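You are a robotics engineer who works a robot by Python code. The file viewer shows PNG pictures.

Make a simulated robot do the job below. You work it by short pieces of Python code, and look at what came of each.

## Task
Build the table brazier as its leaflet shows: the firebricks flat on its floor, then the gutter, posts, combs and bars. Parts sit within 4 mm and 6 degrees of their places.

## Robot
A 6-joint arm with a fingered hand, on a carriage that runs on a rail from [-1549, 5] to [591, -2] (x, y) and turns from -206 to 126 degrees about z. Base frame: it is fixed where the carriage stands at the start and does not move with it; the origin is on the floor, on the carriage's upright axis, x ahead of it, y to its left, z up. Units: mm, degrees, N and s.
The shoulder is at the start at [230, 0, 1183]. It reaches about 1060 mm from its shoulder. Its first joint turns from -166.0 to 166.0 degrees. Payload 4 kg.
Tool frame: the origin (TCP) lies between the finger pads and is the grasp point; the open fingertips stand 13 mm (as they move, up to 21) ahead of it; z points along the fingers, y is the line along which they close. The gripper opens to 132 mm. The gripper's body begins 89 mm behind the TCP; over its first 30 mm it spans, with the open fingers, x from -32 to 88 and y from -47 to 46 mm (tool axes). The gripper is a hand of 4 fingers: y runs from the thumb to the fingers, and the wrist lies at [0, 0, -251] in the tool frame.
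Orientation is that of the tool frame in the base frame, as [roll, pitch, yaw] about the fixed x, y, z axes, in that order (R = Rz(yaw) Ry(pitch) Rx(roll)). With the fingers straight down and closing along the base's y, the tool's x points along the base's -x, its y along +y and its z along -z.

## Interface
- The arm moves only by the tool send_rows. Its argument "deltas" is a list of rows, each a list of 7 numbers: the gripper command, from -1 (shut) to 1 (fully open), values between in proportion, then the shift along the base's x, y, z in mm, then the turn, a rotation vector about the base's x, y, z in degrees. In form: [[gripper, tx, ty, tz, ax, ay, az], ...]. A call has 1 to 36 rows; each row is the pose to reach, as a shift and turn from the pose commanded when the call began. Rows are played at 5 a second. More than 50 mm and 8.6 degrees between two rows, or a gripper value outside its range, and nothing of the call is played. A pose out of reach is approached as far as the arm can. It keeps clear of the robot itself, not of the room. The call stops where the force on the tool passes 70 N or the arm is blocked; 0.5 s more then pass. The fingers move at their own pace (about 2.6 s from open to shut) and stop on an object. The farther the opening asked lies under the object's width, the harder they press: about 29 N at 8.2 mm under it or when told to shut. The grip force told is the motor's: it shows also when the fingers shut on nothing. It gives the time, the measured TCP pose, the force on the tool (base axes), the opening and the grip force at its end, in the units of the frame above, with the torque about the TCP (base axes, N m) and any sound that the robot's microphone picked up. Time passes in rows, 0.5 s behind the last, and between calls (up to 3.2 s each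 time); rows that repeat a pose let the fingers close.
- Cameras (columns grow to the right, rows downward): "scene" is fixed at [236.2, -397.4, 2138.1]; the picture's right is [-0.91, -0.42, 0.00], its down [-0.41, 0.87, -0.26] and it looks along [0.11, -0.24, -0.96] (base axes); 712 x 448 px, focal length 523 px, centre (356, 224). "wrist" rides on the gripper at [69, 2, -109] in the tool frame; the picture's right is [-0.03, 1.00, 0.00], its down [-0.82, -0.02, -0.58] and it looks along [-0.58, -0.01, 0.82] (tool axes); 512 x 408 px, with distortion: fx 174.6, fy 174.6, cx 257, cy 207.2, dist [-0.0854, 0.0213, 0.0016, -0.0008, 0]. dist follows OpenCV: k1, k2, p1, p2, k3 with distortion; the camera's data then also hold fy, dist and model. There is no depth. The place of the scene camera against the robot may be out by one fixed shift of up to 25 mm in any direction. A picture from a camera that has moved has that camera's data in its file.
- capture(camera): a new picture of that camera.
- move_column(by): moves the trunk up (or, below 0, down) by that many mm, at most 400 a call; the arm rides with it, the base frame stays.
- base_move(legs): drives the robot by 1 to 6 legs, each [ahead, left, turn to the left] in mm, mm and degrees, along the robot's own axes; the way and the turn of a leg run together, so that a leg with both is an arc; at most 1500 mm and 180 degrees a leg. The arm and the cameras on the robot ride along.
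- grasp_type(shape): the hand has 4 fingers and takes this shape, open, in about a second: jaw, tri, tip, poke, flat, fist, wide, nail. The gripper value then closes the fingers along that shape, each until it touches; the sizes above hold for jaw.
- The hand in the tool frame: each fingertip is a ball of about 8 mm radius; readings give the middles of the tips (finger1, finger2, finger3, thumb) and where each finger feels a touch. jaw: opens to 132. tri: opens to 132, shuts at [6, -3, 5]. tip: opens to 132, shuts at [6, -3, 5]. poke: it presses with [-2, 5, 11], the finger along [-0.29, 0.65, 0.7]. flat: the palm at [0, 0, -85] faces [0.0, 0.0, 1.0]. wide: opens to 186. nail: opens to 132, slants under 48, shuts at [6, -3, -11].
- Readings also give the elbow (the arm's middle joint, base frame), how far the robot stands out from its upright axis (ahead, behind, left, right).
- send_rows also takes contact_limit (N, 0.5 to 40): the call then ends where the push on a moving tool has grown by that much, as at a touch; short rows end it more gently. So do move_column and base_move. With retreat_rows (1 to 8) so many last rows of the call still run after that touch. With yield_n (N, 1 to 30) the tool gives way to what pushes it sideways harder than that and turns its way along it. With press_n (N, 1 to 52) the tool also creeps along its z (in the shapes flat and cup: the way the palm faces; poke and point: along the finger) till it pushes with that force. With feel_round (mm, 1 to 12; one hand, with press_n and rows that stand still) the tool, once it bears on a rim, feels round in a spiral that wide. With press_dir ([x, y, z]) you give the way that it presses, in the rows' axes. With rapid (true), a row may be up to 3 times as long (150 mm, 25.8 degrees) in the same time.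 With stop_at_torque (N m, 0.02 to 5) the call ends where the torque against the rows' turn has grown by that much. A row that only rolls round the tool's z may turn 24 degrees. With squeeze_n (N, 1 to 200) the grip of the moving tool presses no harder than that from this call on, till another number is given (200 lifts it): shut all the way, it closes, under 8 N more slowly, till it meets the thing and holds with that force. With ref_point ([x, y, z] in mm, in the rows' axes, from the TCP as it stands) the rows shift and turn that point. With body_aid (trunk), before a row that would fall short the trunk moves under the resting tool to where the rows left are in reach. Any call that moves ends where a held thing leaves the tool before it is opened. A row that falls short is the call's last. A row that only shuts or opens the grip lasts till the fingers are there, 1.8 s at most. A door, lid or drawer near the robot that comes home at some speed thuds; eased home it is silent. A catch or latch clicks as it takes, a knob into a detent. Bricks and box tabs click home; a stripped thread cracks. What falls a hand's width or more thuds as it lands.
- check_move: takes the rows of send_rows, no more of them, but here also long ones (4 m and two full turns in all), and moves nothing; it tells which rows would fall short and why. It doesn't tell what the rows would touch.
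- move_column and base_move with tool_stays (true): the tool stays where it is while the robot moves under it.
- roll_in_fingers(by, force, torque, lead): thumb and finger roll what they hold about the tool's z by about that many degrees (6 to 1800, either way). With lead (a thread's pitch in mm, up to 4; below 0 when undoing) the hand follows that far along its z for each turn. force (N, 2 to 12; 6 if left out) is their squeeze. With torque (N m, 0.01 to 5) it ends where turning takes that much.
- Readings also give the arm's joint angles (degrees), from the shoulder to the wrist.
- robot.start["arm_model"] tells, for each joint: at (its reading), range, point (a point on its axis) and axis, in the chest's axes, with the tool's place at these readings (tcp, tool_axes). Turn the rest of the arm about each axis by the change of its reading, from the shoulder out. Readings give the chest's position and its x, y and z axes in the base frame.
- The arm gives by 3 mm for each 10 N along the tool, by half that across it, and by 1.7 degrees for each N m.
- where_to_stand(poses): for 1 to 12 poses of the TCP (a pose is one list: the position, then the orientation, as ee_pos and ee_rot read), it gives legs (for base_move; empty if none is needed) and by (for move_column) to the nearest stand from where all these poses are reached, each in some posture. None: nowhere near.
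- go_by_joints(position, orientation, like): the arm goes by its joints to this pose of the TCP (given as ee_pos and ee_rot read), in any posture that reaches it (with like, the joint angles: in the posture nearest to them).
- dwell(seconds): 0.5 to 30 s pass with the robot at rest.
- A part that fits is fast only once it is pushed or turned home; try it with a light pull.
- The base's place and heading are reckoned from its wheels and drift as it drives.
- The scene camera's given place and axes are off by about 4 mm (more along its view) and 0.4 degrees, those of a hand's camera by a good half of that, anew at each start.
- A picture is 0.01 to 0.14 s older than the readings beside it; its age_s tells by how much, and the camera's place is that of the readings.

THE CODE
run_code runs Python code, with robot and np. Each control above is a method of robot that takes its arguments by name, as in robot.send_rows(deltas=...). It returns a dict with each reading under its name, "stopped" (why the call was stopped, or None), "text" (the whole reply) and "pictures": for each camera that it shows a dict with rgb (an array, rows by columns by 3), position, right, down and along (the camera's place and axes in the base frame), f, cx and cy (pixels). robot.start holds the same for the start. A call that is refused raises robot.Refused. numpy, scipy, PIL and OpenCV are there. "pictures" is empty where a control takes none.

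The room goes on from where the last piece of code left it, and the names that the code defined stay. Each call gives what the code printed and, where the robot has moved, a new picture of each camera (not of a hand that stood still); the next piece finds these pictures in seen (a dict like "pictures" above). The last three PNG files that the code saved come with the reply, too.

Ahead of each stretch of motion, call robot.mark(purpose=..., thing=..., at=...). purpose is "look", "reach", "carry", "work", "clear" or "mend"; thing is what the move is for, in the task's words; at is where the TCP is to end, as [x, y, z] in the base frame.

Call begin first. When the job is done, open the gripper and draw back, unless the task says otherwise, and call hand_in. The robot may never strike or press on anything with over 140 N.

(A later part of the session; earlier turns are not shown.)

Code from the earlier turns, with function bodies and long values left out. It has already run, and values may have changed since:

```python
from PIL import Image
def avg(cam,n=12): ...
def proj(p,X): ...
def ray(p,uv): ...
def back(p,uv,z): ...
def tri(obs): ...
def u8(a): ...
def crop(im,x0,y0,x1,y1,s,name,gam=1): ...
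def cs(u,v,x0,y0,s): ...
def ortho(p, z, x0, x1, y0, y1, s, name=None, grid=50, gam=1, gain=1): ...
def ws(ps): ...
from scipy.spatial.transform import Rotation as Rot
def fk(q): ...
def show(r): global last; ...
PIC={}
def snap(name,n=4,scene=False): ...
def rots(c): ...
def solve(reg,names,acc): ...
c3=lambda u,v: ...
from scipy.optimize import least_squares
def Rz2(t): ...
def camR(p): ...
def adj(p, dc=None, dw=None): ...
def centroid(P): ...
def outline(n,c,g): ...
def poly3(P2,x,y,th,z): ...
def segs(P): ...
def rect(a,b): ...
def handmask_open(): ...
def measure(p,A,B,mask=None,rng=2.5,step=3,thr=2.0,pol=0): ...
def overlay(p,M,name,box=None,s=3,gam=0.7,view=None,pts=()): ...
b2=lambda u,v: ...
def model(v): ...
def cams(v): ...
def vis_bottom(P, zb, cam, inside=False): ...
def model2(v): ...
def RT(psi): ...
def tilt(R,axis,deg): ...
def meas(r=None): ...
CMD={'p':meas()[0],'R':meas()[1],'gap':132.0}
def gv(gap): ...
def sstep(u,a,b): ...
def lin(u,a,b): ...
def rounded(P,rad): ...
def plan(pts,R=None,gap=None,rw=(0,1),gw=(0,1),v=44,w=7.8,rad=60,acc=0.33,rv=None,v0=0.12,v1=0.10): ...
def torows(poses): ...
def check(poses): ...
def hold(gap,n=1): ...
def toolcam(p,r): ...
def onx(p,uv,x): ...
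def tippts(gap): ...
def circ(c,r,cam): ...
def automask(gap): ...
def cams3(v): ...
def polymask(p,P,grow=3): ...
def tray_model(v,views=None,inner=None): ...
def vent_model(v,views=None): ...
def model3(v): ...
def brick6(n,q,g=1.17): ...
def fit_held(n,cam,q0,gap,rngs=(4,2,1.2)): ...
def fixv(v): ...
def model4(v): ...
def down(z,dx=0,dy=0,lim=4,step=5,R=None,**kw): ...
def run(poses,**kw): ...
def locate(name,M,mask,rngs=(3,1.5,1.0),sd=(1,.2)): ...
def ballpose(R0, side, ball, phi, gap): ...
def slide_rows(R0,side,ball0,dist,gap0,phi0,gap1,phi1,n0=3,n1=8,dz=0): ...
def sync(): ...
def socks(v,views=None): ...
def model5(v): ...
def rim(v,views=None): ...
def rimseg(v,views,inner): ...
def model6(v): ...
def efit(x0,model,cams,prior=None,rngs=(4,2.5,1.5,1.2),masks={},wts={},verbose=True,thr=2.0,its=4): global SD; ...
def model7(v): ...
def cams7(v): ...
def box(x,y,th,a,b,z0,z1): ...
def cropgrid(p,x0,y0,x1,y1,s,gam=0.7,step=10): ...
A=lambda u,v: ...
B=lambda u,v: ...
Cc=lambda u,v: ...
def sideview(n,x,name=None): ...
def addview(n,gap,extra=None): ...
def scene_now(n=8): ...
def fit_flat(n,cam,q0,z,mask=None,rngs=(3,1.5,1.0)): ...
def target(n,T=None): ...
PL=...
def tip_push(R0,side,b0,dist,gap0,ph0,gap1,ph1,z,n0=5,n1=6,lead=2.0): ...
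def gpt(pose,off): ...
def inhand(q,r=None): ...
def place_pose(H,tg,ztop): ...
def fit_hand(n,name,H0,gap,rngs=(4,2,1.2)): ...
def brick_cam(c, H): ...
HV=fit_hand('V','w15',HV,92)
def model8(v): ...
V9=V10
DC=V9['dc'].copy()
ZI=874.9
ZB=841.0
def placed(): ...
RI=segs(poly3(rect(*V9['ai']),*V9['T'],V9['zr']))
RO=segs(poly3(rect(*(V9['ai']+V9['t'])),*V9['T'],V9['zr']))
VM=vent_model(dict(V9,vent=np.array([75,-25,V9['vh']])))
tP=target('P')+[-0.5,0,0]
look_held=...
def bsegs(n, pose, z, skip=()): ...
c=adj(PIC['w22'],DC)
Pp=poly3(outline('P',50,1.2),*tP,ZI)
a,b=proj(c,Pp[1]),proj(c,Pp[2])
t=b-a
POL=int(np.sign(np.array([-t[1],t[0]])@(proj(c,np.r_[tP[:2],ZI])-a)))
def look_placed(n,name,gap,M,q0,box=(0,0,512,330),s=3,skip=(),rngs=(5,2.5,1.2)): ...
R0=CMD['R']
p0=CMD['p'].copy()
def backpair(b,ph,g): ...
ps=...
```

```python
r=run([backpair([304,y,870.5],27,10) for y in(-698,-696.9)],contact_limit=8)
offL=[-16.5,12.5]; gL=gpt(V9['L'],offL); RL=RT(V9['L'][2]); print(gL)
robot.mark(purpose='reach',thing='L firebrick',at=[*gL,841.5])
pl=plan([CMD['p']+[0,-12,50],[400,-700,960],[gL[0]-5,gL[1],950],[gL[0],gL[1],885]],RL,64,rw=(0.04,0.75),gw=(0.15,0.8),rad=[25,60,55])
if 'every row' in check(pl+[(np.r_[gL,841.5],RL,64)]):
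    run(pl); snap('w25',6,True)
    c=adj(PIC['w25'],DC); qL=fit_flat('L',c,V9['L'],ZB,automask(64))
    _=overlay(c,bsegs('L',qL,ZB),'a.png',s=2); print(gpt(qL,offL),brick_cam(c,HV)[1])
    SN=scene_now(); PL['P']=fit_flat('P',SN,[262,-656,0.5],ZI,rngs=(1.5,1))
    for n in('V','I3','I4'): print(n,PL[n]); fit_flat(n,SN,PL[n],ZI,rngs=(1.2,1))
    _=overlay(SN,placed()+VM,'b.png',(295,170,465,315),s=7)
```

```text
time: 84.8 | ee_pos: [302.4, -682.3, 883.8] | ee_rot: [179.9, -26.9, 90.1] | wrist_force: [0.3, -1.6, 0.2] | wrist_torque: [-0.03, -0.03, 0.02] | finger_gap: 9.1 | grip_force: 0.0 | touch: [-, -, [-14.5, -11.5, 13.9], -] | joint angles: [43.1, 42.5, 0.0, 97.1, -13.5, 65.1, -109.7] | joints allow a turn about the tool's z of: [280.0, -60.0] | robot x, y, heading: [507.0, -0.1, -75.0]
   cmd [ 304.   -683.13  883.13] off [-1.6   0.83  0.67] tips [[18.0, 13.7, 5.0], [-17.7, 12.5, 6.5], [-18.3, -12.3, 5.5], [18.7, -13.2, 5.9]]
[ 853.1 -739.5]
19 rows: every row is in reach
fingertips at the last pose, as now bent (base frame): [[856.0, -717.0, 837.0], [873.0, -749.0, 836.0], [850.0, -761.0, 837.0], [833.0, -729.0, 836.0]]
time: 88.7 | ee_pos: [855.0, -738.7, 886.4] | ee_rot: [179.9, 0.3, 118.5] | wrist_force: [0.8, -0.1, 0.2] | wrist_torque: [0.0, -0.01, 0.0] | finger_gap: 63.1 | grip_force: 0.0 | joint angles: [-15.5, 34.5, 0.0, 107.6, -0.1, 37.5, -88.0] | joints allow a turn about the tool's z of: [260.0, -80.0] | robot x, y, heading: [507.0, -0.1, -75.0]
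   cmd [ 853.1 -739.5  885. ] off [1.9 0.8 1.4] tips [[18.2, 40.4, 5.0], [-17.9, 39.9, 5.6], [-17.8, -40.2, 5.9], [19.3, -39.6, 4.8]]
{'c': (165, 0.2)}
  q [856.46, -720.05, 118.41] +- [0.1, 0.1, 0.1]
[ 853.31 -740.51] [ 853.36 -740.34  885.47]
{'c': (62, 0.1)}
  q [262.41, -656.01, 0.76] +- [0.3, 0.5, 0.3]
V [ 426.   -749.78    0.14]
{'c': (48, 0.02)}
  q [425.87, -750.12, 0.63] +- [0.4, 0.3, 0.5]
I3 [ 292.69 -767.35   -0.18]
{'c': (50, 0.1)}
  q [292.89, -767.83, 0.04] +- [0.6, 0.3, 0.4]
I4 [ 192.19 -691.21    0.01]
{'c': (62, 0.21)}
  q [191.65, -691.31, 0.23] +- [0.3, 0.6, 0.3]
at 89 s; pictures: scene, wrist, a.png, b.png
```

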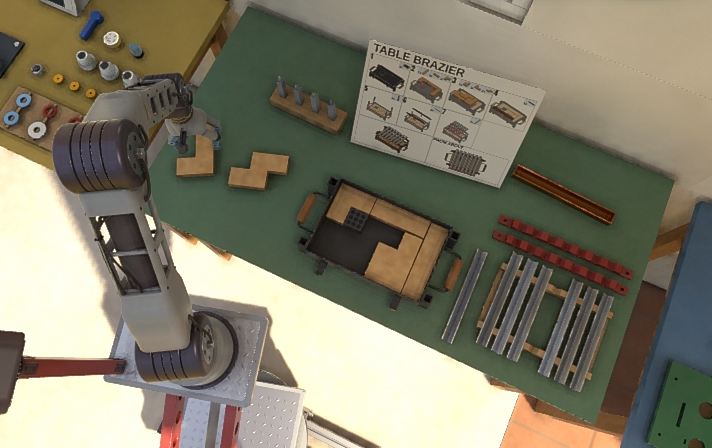

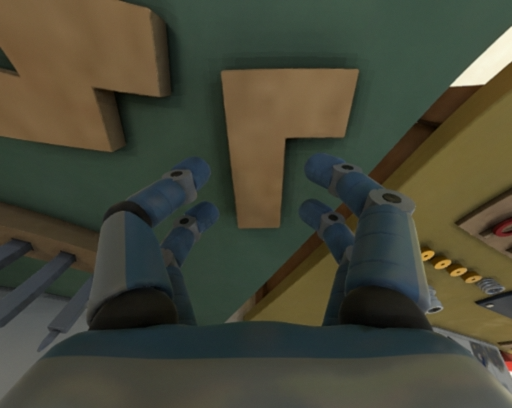

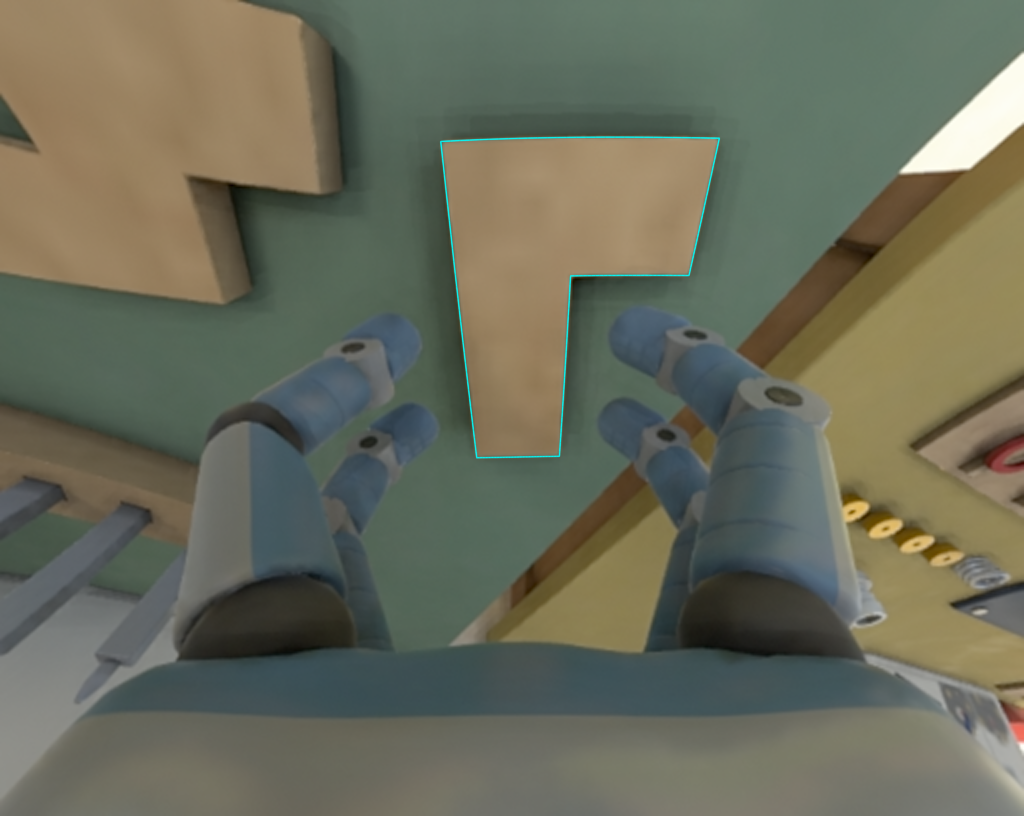

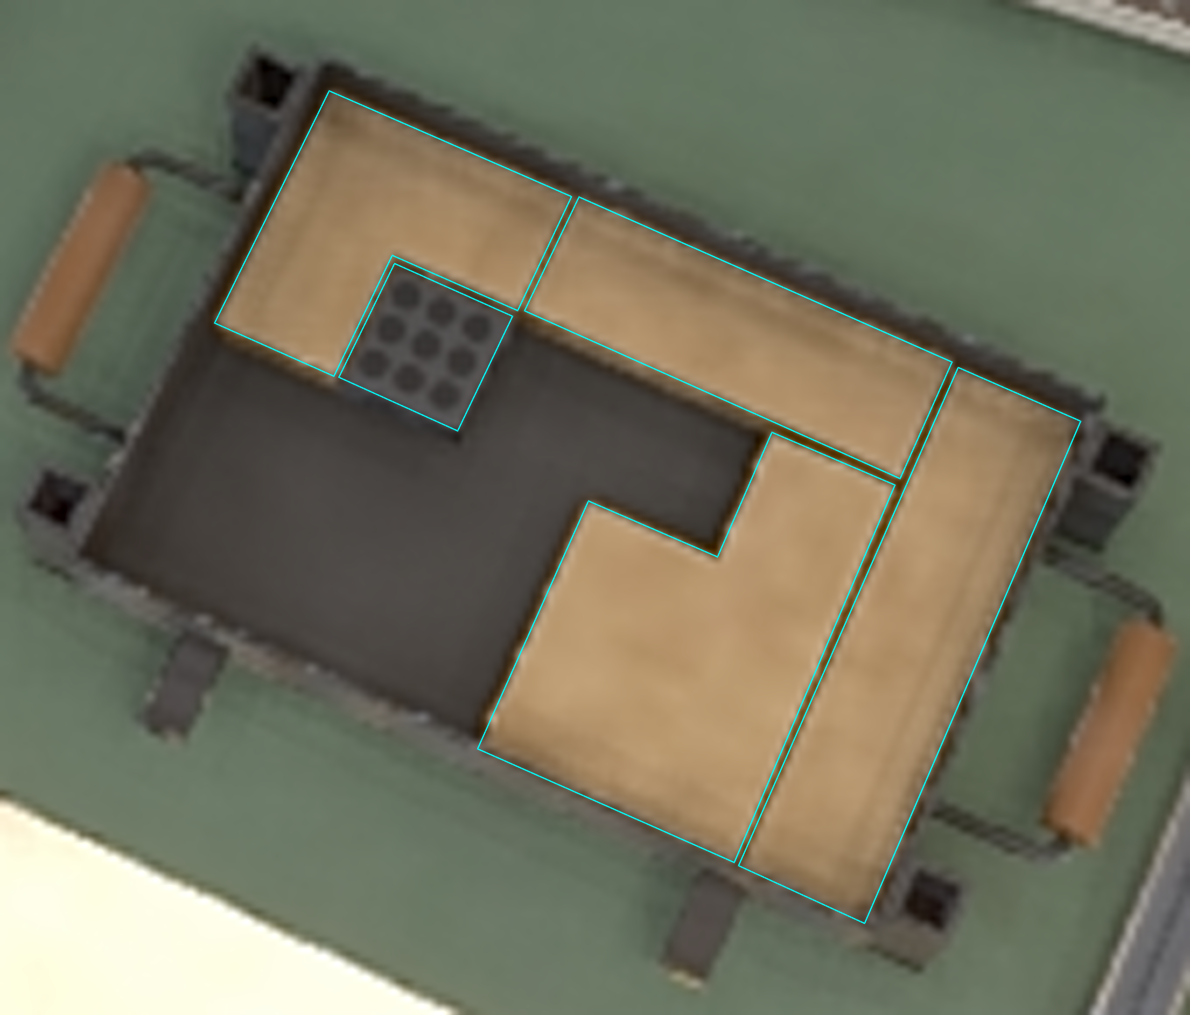

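```python
p=np.array([853.2,-740.2,841.3])
run(plan([p],RL,60,v=22)+[(p,RL,37)]*2)
snap('w26',4)
HL=fit_hand('L','w26',(np.array([16.5,12.5,0.5]),Rot.from_euler('xyz',[180,0,0],degrees=True)),44)
tL=target('L')+[0.5,0.5,0]
pL,RLp=place_pose(HL,tL,924); print(pL,RLp.as_euler('xyz',degrees=True))
robot.mark(purpose='carry',thing='L firebrick',at=[pL[0],pL[1],913])
pl=plan([[848,-738,950],[640,-670,962],[pL[0]+2,pL[1]-1,960],pL],RLp,rw=(0.08,0.9),rad=[50,90,28])
if last['grip_force']>12 and 'every row' in check(pl):
    run(pl); snap('w27',6,True)
    TOP=[RO[0],RO[2],RI[2],RI[3],RO[3],RI[1],RO[1]]+socks(V9)+VM
    q=look_held('L','w27',HL,44,TOP+placed()); print(tL)
```

```text
time: 91.5 | ee_pos: [852.3, -739.6, 840.2] | ee_rot: [179.8, 0.3, 118.5] | wrist_force: [-0.7, -0.1, -0.1] | mean force: [-0.16, -0.31, 0.06] | wrist_torque: [0.02, -0.06, 0.04] | finger_gap: 42.5 | grip_force: 20.0 | touch: [[17.4, 25.1, 5.2], [-17.6, 25.2, 5.2], [-17.7, -23.4, 4.9], [18.9, -23.5, 5.6]] | joint angles: [-15.4, 39.1, 0.0, 108.2, 0.1, 32.4, -88.3] | joints allow a turn about the tool's z of: [260.0, -80.0] | robot x, y, heading: [507.0, -0.1, -75.0]
   cmd [ 853.2 -740.2  841.3] off [-0.9  0.6 -1.1] tips [[18.1, 30.4, 4.6], [-18.9, 29.5, 5.0], [-17.5, -28.1, 5.3], [19.4, -28.0, 4.8]]
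{'c': (150, 0.1)}
  q [16.29, 13.53, 0.13, 179.85, 0.25, 0.07] +- [0.1, 0.1, 0.2, 0.4, 0.2, 0.1]
[ 390.04 -614.58  924.13] [180.     0.    -0.08]
21 rows: every row is in reach
fingertips at the last pose, as now bent (base frame): [[408.0, -644.0, 919.0], [372.0, -643.0, 920.0], [372.0, -586.0, 919.0], [409.0, -586.0, 919.0]]
time: 96.2 | ee_pos: [388.6, -613.7, 923.1] | ee_rot: [180.0, 0.4, -0.1] | wrist_force: [-0.1, 0.2, -3.8] | wrist_torque: [0.06, 0.13, 0.0] | finger_gap: 42.5 | grip_force: 19.3 | touch: [[18.0, 25.3, 4.6], [-17.8, 24.3, 4.5], [-18.3, -22.9, 5.9], [18.6, -23.1, 5.4]] | joint angles: [44.3, 16.8, 0.0, 132.4, -0.7, 30.6, -28.7] | joints allow a turn about the tool's z of: [200.0, -140.0] | robot x, y, heading: [507.0, -0.1, -75.0]
   cmd [ 390.04 -614.58  924.13] off [-1.44  0.88 -1.03] tips [[18.1, 30.4, 4.6], [-18.9, 29.5, 5.0], [-17.5, -28.1, 5.3], [19.4, -28.0, 4.8]]
{'c': (348, 0.19)}
  d [0.24, 1.19, -0.56, 0.08, 0.08, 0.08] +- [0.2, 0.2, 0.3, 0.1, 0.1, 0.0]
held brick at [ 404.85 -626.95  923.04   -0.05    0.19   -0.3 ] tcp [ 388.62 -613.36  923.32]
[ 406.3  -628.13   -0.15]
at 96 s; pictures: scene, wrist, a.png
```

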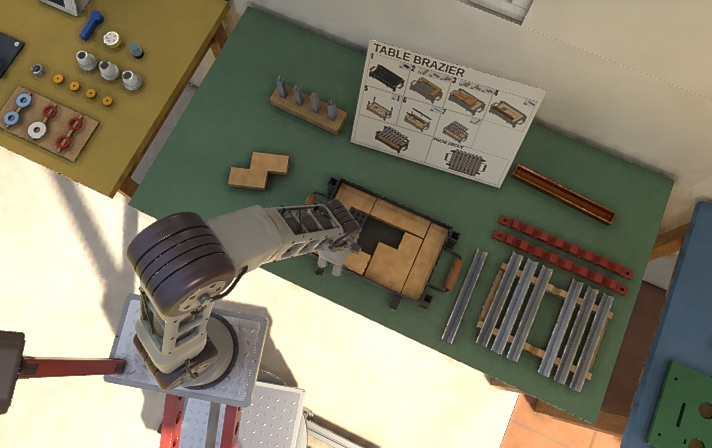

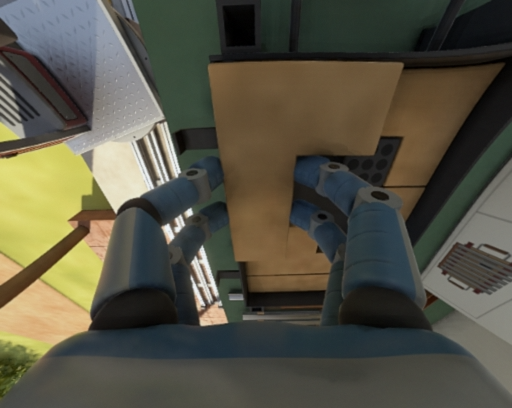

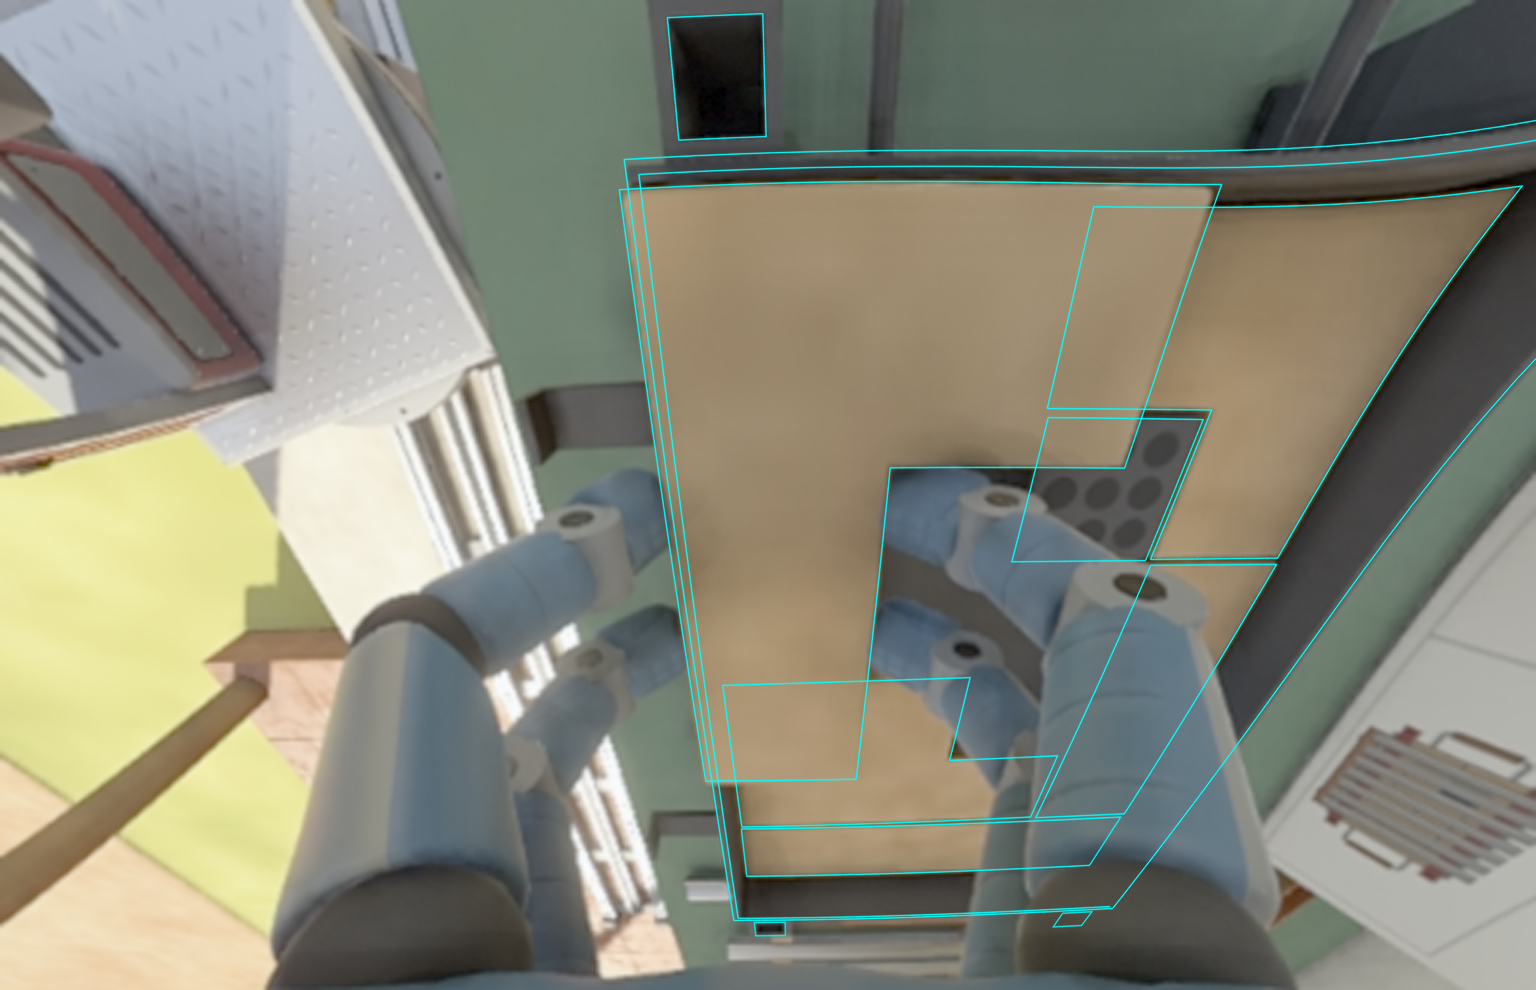

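```python
HL2=fit_hand('L','w27',HL,44,rngs=(3,2,1.2))
r=down(914.6,dx=1.3,dy=-1.0,lim=3,step=3.3,R=RT(0.05))
snap('w28',4)
q=look_held('L','w28',HL2,44,TOP+placed(),box=(160,0,512,330),s=4); print(tL)
```

```text
{'c': (144, 0.11)}
  q [16.26, 13.69, 0.55, 180.45, -0.56, 0.06] +- [0.1, 0.1, 0.2, 0.4, 0.2, 0.1]
time: 97.3 | ee_pos: [391.7, -614.5, 914.0] | ee_rot: [-179.9, 0.4, -0.1] | wrist_force: [0.6, -0.2, -4.3] | wrist_torque: [0.06, 0.05, 0.01] | finger_gap: 42.5 | grip_force: 19.5 | touch: [[17.1, 25.6, 5.3], [-17.7, 24.5, 5.3], [-18.4, -23.0, 5.2], [19.3, -22.8, 4.3]] | joint angles: [44.0, 17.9, 0.0, 132.7, -0.7, 29.3, -28.4] | joints allow a turn about the tool's z of: [200.0, -140.0] | robot x, y, heading: [507.0, -0.1, -75.0]
   cmd [ 391.34 -615.58  914.6 ] off [ 0.36  1.08 -0.6 ] tips [[18.1, 30.4, 4.6], [-18.9, 29.5, 5.0], [-17.5, -28.1, 5.3], [19.4, -28.0, 4.8]]
{'c': (333, 0.24)}
  d [-0.18, 0.52, 0.54, -0.01, 0.0, 0.07] +- [0.2, 0.2, 0.3, 0.1, 0.1, 0.0]
held brick at [ 406.63 -628.18  913.96    0.55    1.04   -0.26] tcp [ 390.42 -614.43  914.67]
[ 406.3  -628.13   -0.15]
at 97 s; pictures: scene, wrist, a.png
```

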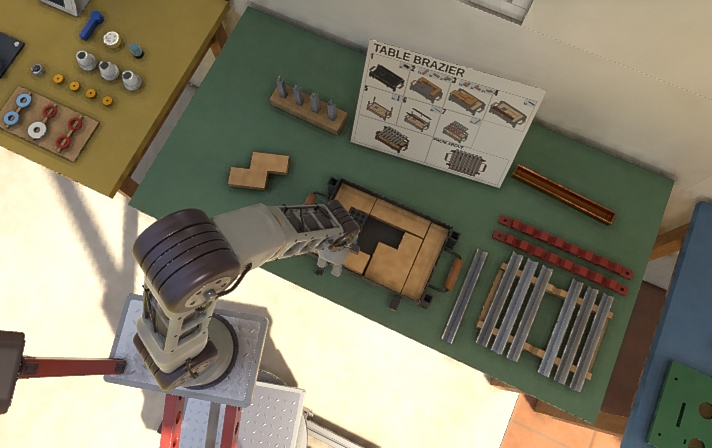

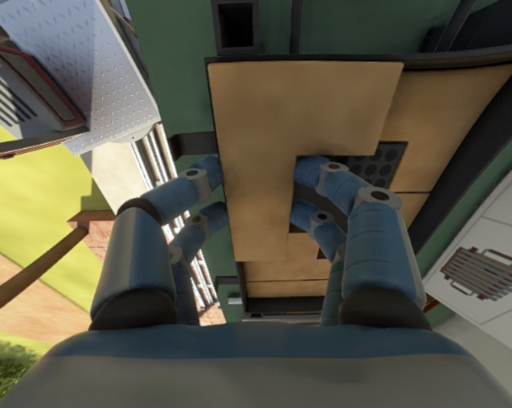

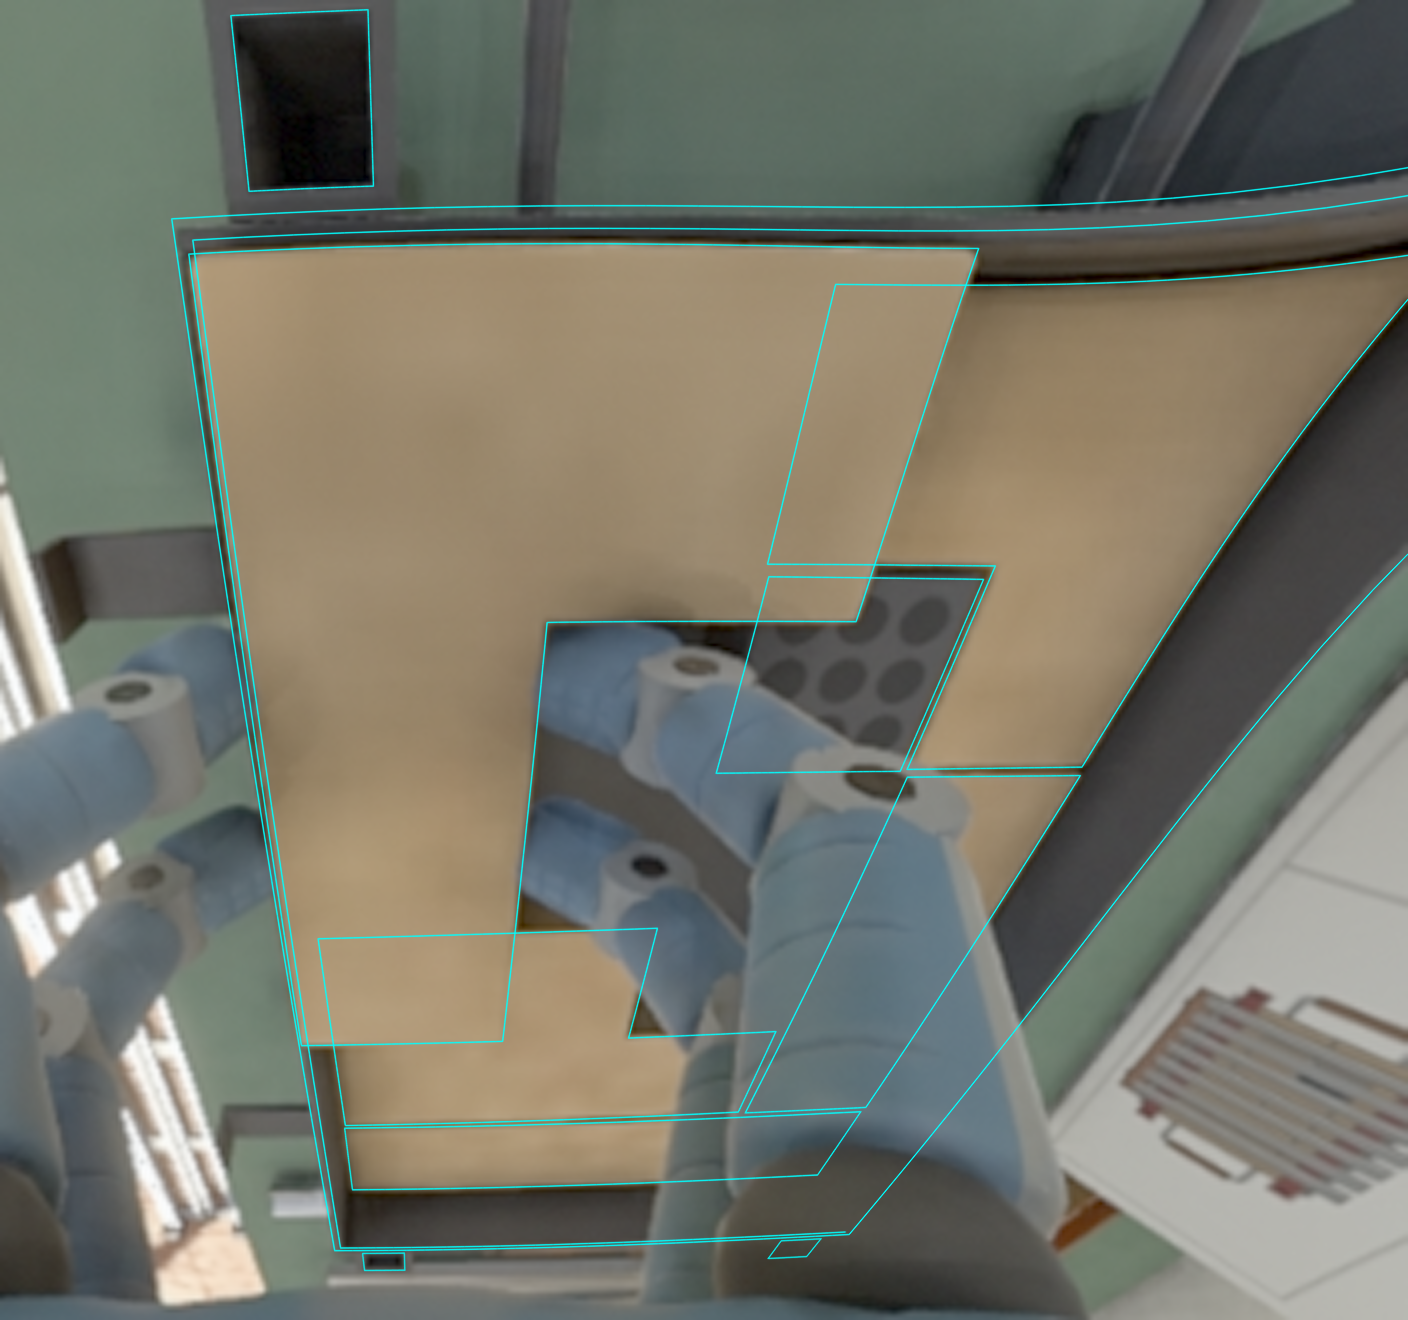

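```python
r=run(hold(64,2)); snap('w29',4,True)
PL['L']=look_placed('L','w29',64,TOP+placed(),tL,box=(160,0,512,330),s=4)
```

```text
time: 98.8 | ee_pos: [391.7, -614.5, 913.9] | ee_rot: [179.9, 0.2, -0.1] | wrist_force: [-0.9, 0.2, 0.2] | mean force: [0.1, 0.05, -1.09] | wrist_torque: [-0.03, 0.02, 0.01] | finger_gap: 63.6 | grip_force: 0.1 | joint angles: [44.1, 18.0, 0.0, 132.7, -0.4, 29.2, -28.8] | joints allow a turn about the tool's z of: [200.0, -140.0] | robot x, y, heading: [507.0, -0.1, -75.0]
   cmd [ 391.34 -615.58  914.6 ] off [ 0.36  1.08 -0.7 ] tips [[18.0, 39.7, 4.8], [-17.9, 39.1, 5.0], [-17.8, -40.4, 5.2], [18.5, -39.9, 5.6]]
{'c': (489, 0.35)}
  d [0.08, -0.55, -0.85, 0.0, 0.13, 0.01] +- [0.1, 0.2, 0.3, 0.1, 0.0, 0.0]
{'c': (82, 0.26)}
  q [406.18, -628.9, 1.19] +- [0.2, 0.1, 0.1]
L [ 406.18 -628.9     1.19] target [ 405.8  -628.63   -0.15]
at 99 s; pictures: scene, wrist, a.png
```

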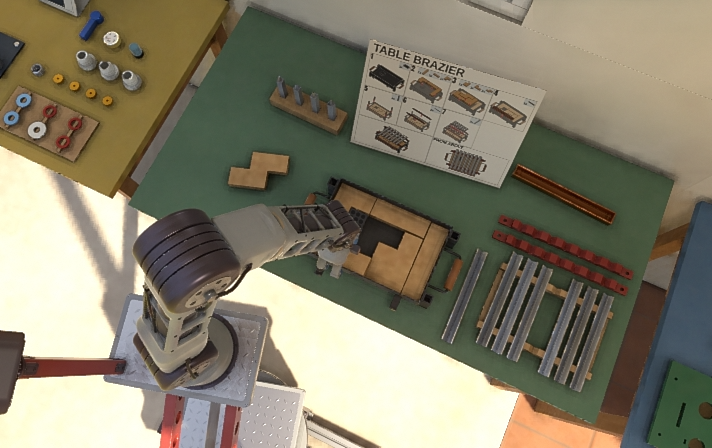

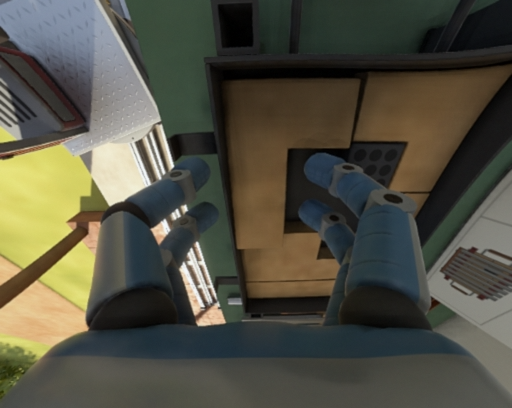

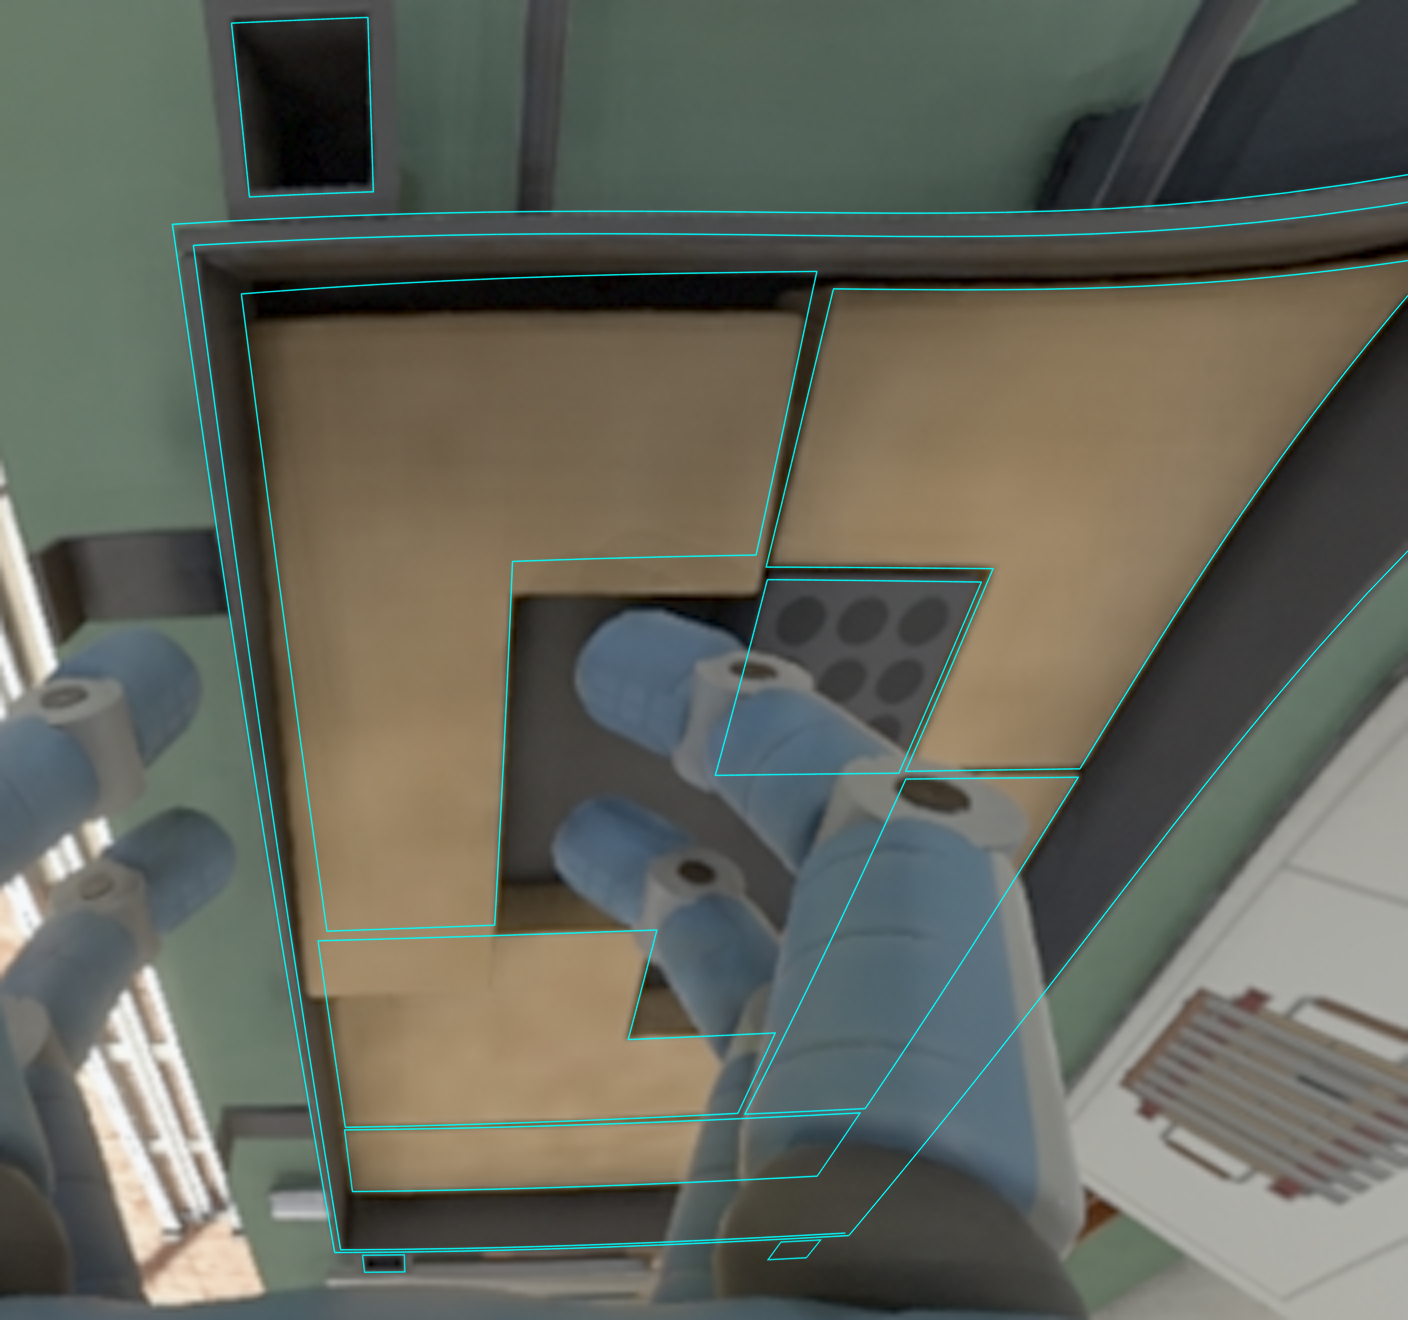

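```python
del PL['L']
c=locate('w29',TOP+placed(),automask(64)|polymask(adj(PIC['w29'],DC),brick6('L',[400,-628,884,0,8,0]),3),rngs=(2.5,1.5,1))
pts=[(250,320),(803,312),(757,593),(514,596),(490,990),(309,997)]
idx=[0,1,2,3,4,5]; uv=np.array([cs(*p,160,0,4) for p in pts]); order=[5,0,1,2,3,4]
f=least_squares(lambda q:(proj(c,brick6('L',q)[order])-uv).ravel(),[400,-628,884,0,8,0]); print(f.x,np.abs(f.fun).max())
q=fit_held('L',c,f.x,64,rngs=(2,1.2)); print(brick6('L',q))
Rq=Rot.from_euler('xyz',q[3:],degrees=True); print(brick6('L',q)+Rq.apply([0,0,-20]))
print(poly3(outline('P',50,1.2),*PL['P'],ZI))
SN=scene_now()
a=overlay(c,segs(brick6('L',q)),None,(190,40,400,290),s=4,gam=0.6); b=overlay(SN,segs(brick6('L',q))+placed(),None,(295,175,420,300),s=8)
Image.fromarray(np.concatenate([a,b],1)).save('a.png')
```

```text
{'c': (482, 0.38)}
  d [0.22, -1.22, -0.1, 0.23, 0.05, -0.07] +- [0.1, 0.2, 0.3, 0.1, 0.0, 0.0]
[ 402.36 -628.09  883.93    1.06    8.67   -0.24] 1.0634292179045985
{'c': (168, 0.12)}
  q [402.26, -627.57, 883.7, -0.05, 8.82, -0.07] +- [0.1, 0.1, 0.2, 0.4, 0.3, 0.1]
[[ 462.8  -688.97  874.35]
 [ 415.7  -688.92  881.66]
 [ 415.76 -638.92  881.61]
 [ 316.94 -638.8   896.94]
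 [ 316.99 -591.14  896.9 ]
 [ 462.9  -591.31  874.27]]
[[ 459.73 -688.99  854.59]
 [ 412.64 -688.93  861.89]
 [ 412.69 -638.93  861.85]
 [ 313.87 -638.81  877.18]
 [ 313.92 -591.15  877.14]
 [ 459.84 -591.33  854.5 ]]
[[ 267.32 -739.75  874.9 ]
 [ 219.72 -740.38  874.9 ]
 [ 217.77 -592.8   874.9 ]
 [ 315.36 -591.5   874.9 ]
 [ 316.65 -689.09  874.9 ]
 [ 266.65 -689.76  874.9 ]]
at 99 s; pictures: a.png
```

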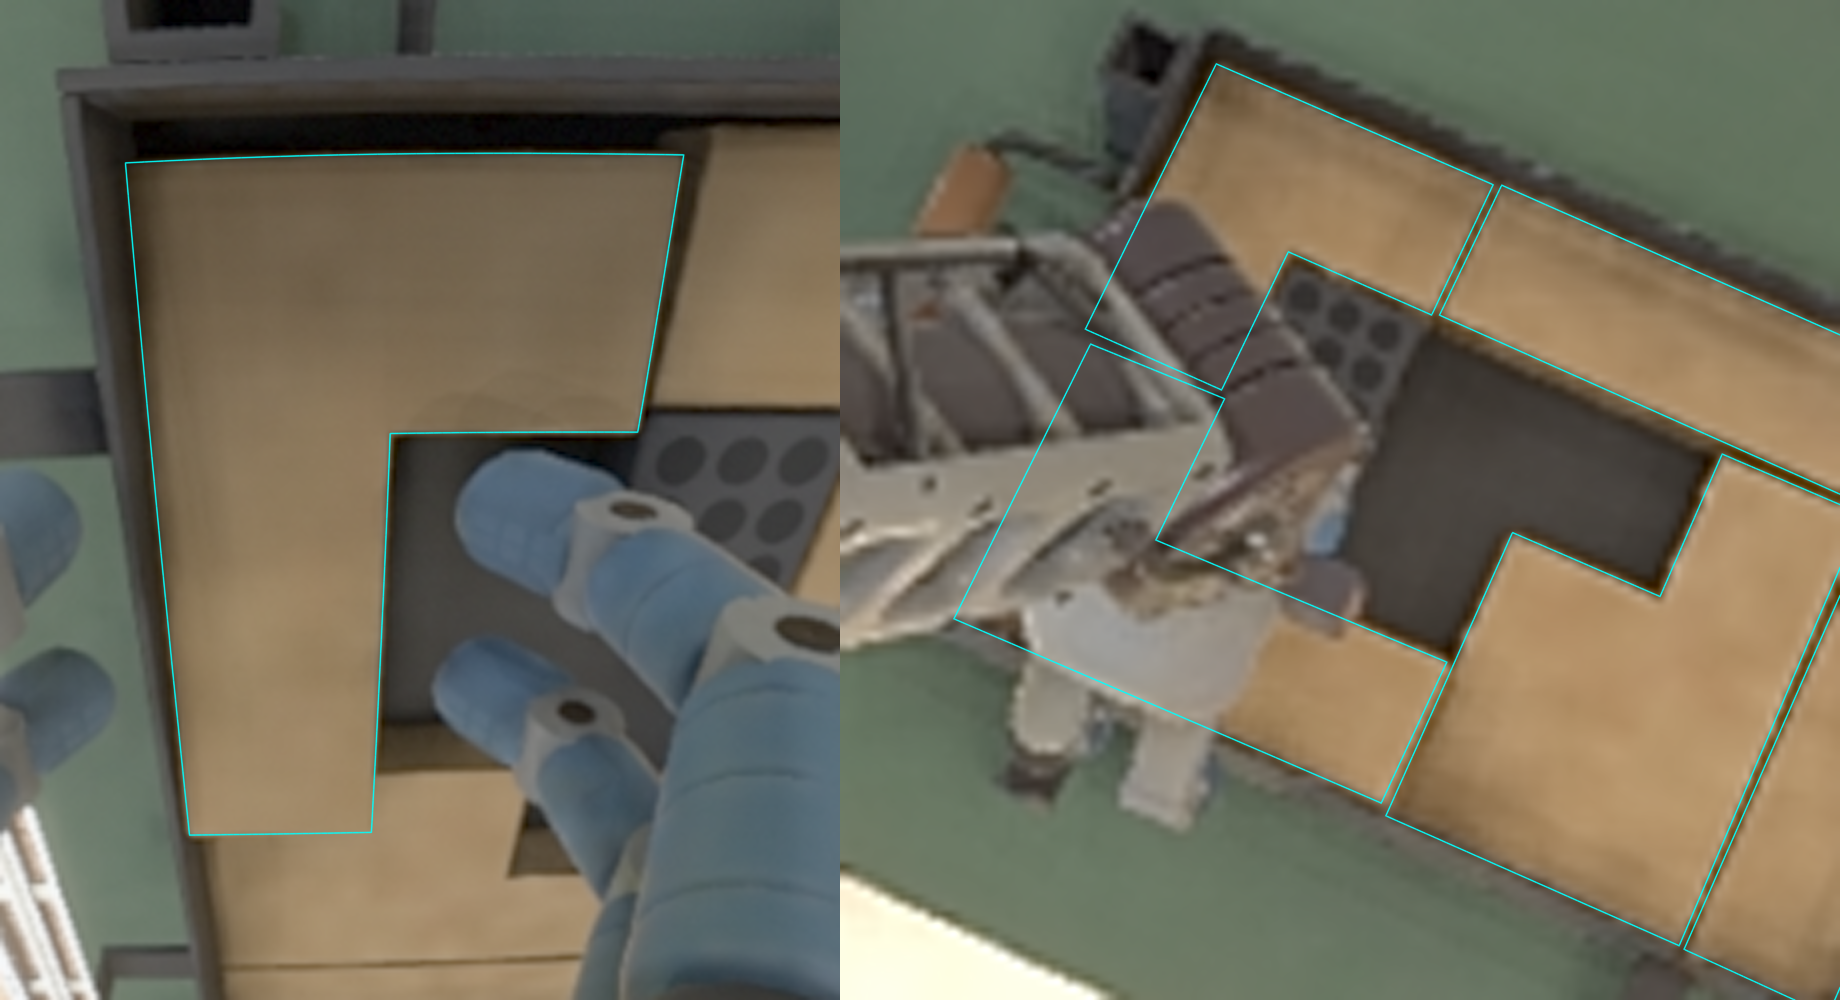

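```python
robot.mark(purpose='mend',thing='L firebrick',at=[392.5,-597,894])
R0=RT(0)
ps=[ballpose(R0,1,*a) for a in(([388,-657,908],4,70),([384,-658,901],10,78),([382,-657,892],16,86),([382,-655,882],21,90),([382,-652,873],24,90),([382,-649.5,868.5],24,90))]
for p,R,g in ps: print(p,p+R.apply([0,-g/2-8,5]))
if 'every row' in check(ps):
    r=run(ps)
    if not r['stopped'] and np.linalg.norm(r['wrist_force'])<3:
        r=run([ballpose(R0,1,[x,-648.3,868.3],24,90) for x in(385,388,390.5,392.5)],contact_limit=9)
    P,R=meas(); print([P+R.apply(t) for t in last['fingertips']])
    snap('w30',4)
    q=look_placed('L','w30',90,TOP+placed(),[405,-628,0],box=(60,0,512,330),s=3.5)
```

```text
[ 388.   -614.45  915.99] [ 388.   -571.21  914.  ]
[ 384.   -612.58  914.09] [ 384.   -565.43  917.32]
[ 382.   -609.35  910.86] [ 382.   -558.95  920.12]
[ 382.   -607.31  905.66] [ 382.   -556.04  919.99]
[ 382.   -605.62  899.12] [ 382.   -555.16  916.11]
[ 382.   -603.12  894.62] [ 382.   -552.66  911.61]
6 rows: every row is in reach
fingertips at the last pose, as now bent (base frame): [[400.0, -637.0, 874.0], [364.0, -637.0, 874.0], [364.0, -564.0, 907.0], [401.0, -564.0, 906.0]]
time: 100.3 | ee_pos: [383.5, -602.5, 894.7] | ee_rot: [-156.3, 0.2, 0.1] | wrist_force: [0.4, 0.4, 0.2] | wrist_torque: [0.0, 0.0, -0.02] | finger_gap: 85.2 | grip_force: 0.1 | joint angles: [39.8, 30.1, 0.0, 119.7, -12.6, 52.5, -15.2] | joints allow a turn about the tool's z of: [180.0, -150.0] | robot x, y, heading: [507.0, -0.1, -75.0]
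   cmd [ 382.   -603.12  894.62] off [1.5  0.62 0.08] tips [[18.4, 53.0, 4.0], [-18.8, 53.5, 5.7], [-17.8, -51.6, 4.8], [19.3, -52.0, 5.0]]
time: 101.6 | ee_pos: [392.8, -601.8, 895.2] | ee_rot: [-155.9, 0.5, 0.0] | wrist_force: [-1.5, 0.4, -0.2] | wrist_torque: [0.03, 0.03, -0.06] | finger_gap: 85.2 | grip_force: 0.0 | touch: [[26.4, 54.8, 1.1], -, -, -] | joint angles: [38.5, 29.9, 0.0, 120.4, -12.4, 52.5, -13.8] | joints allow a turn about the tool's z of: [180.0, -150.0] | robot x, y, heading: [507.0, -0.1, -75.0]
   cmd [ 392.5  -601.92  894.42] off [0.3  0.12 0.78] tips [[18.4, 53.0, 4.0], [-18.8, 53.5, 5.7], [-17.8, -51.6, 4.8], [19.3, -52.0, 5.0]]
[array([ 410.98, -648.55,  869.75]), array([ 373.76, -648.31,  868.32]), array([ 375.15, -552.74,  912.04]), array([ 412.24, -552.29,  911.7 ])]
code9:45: RuntimeWarning: invalid value encountered in cast
  if mask is not None: ok&=mask[np.clip(uv[:,1].astype(int),0,h-1),np.clip(uv[:,0].astype(int),0,w-1)]==0
{'c': (369, 0.33)}
  d [-1.12, 1.22, -1.13, -0.41, 0.14, 0.15] +- [0.1, 0.2, 0.1, 0.1, 0.0, 0.0]
{'c': (151, 0.3)}
  q [403.43, -627.41, 1.36] +- [0.1, 0.0, 0.1]
L [ 403.43 -627.41    1.36] target [ 405.8  -628.63   -0.15]
at 102 s; pictures: scene, wrist, a.png
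```

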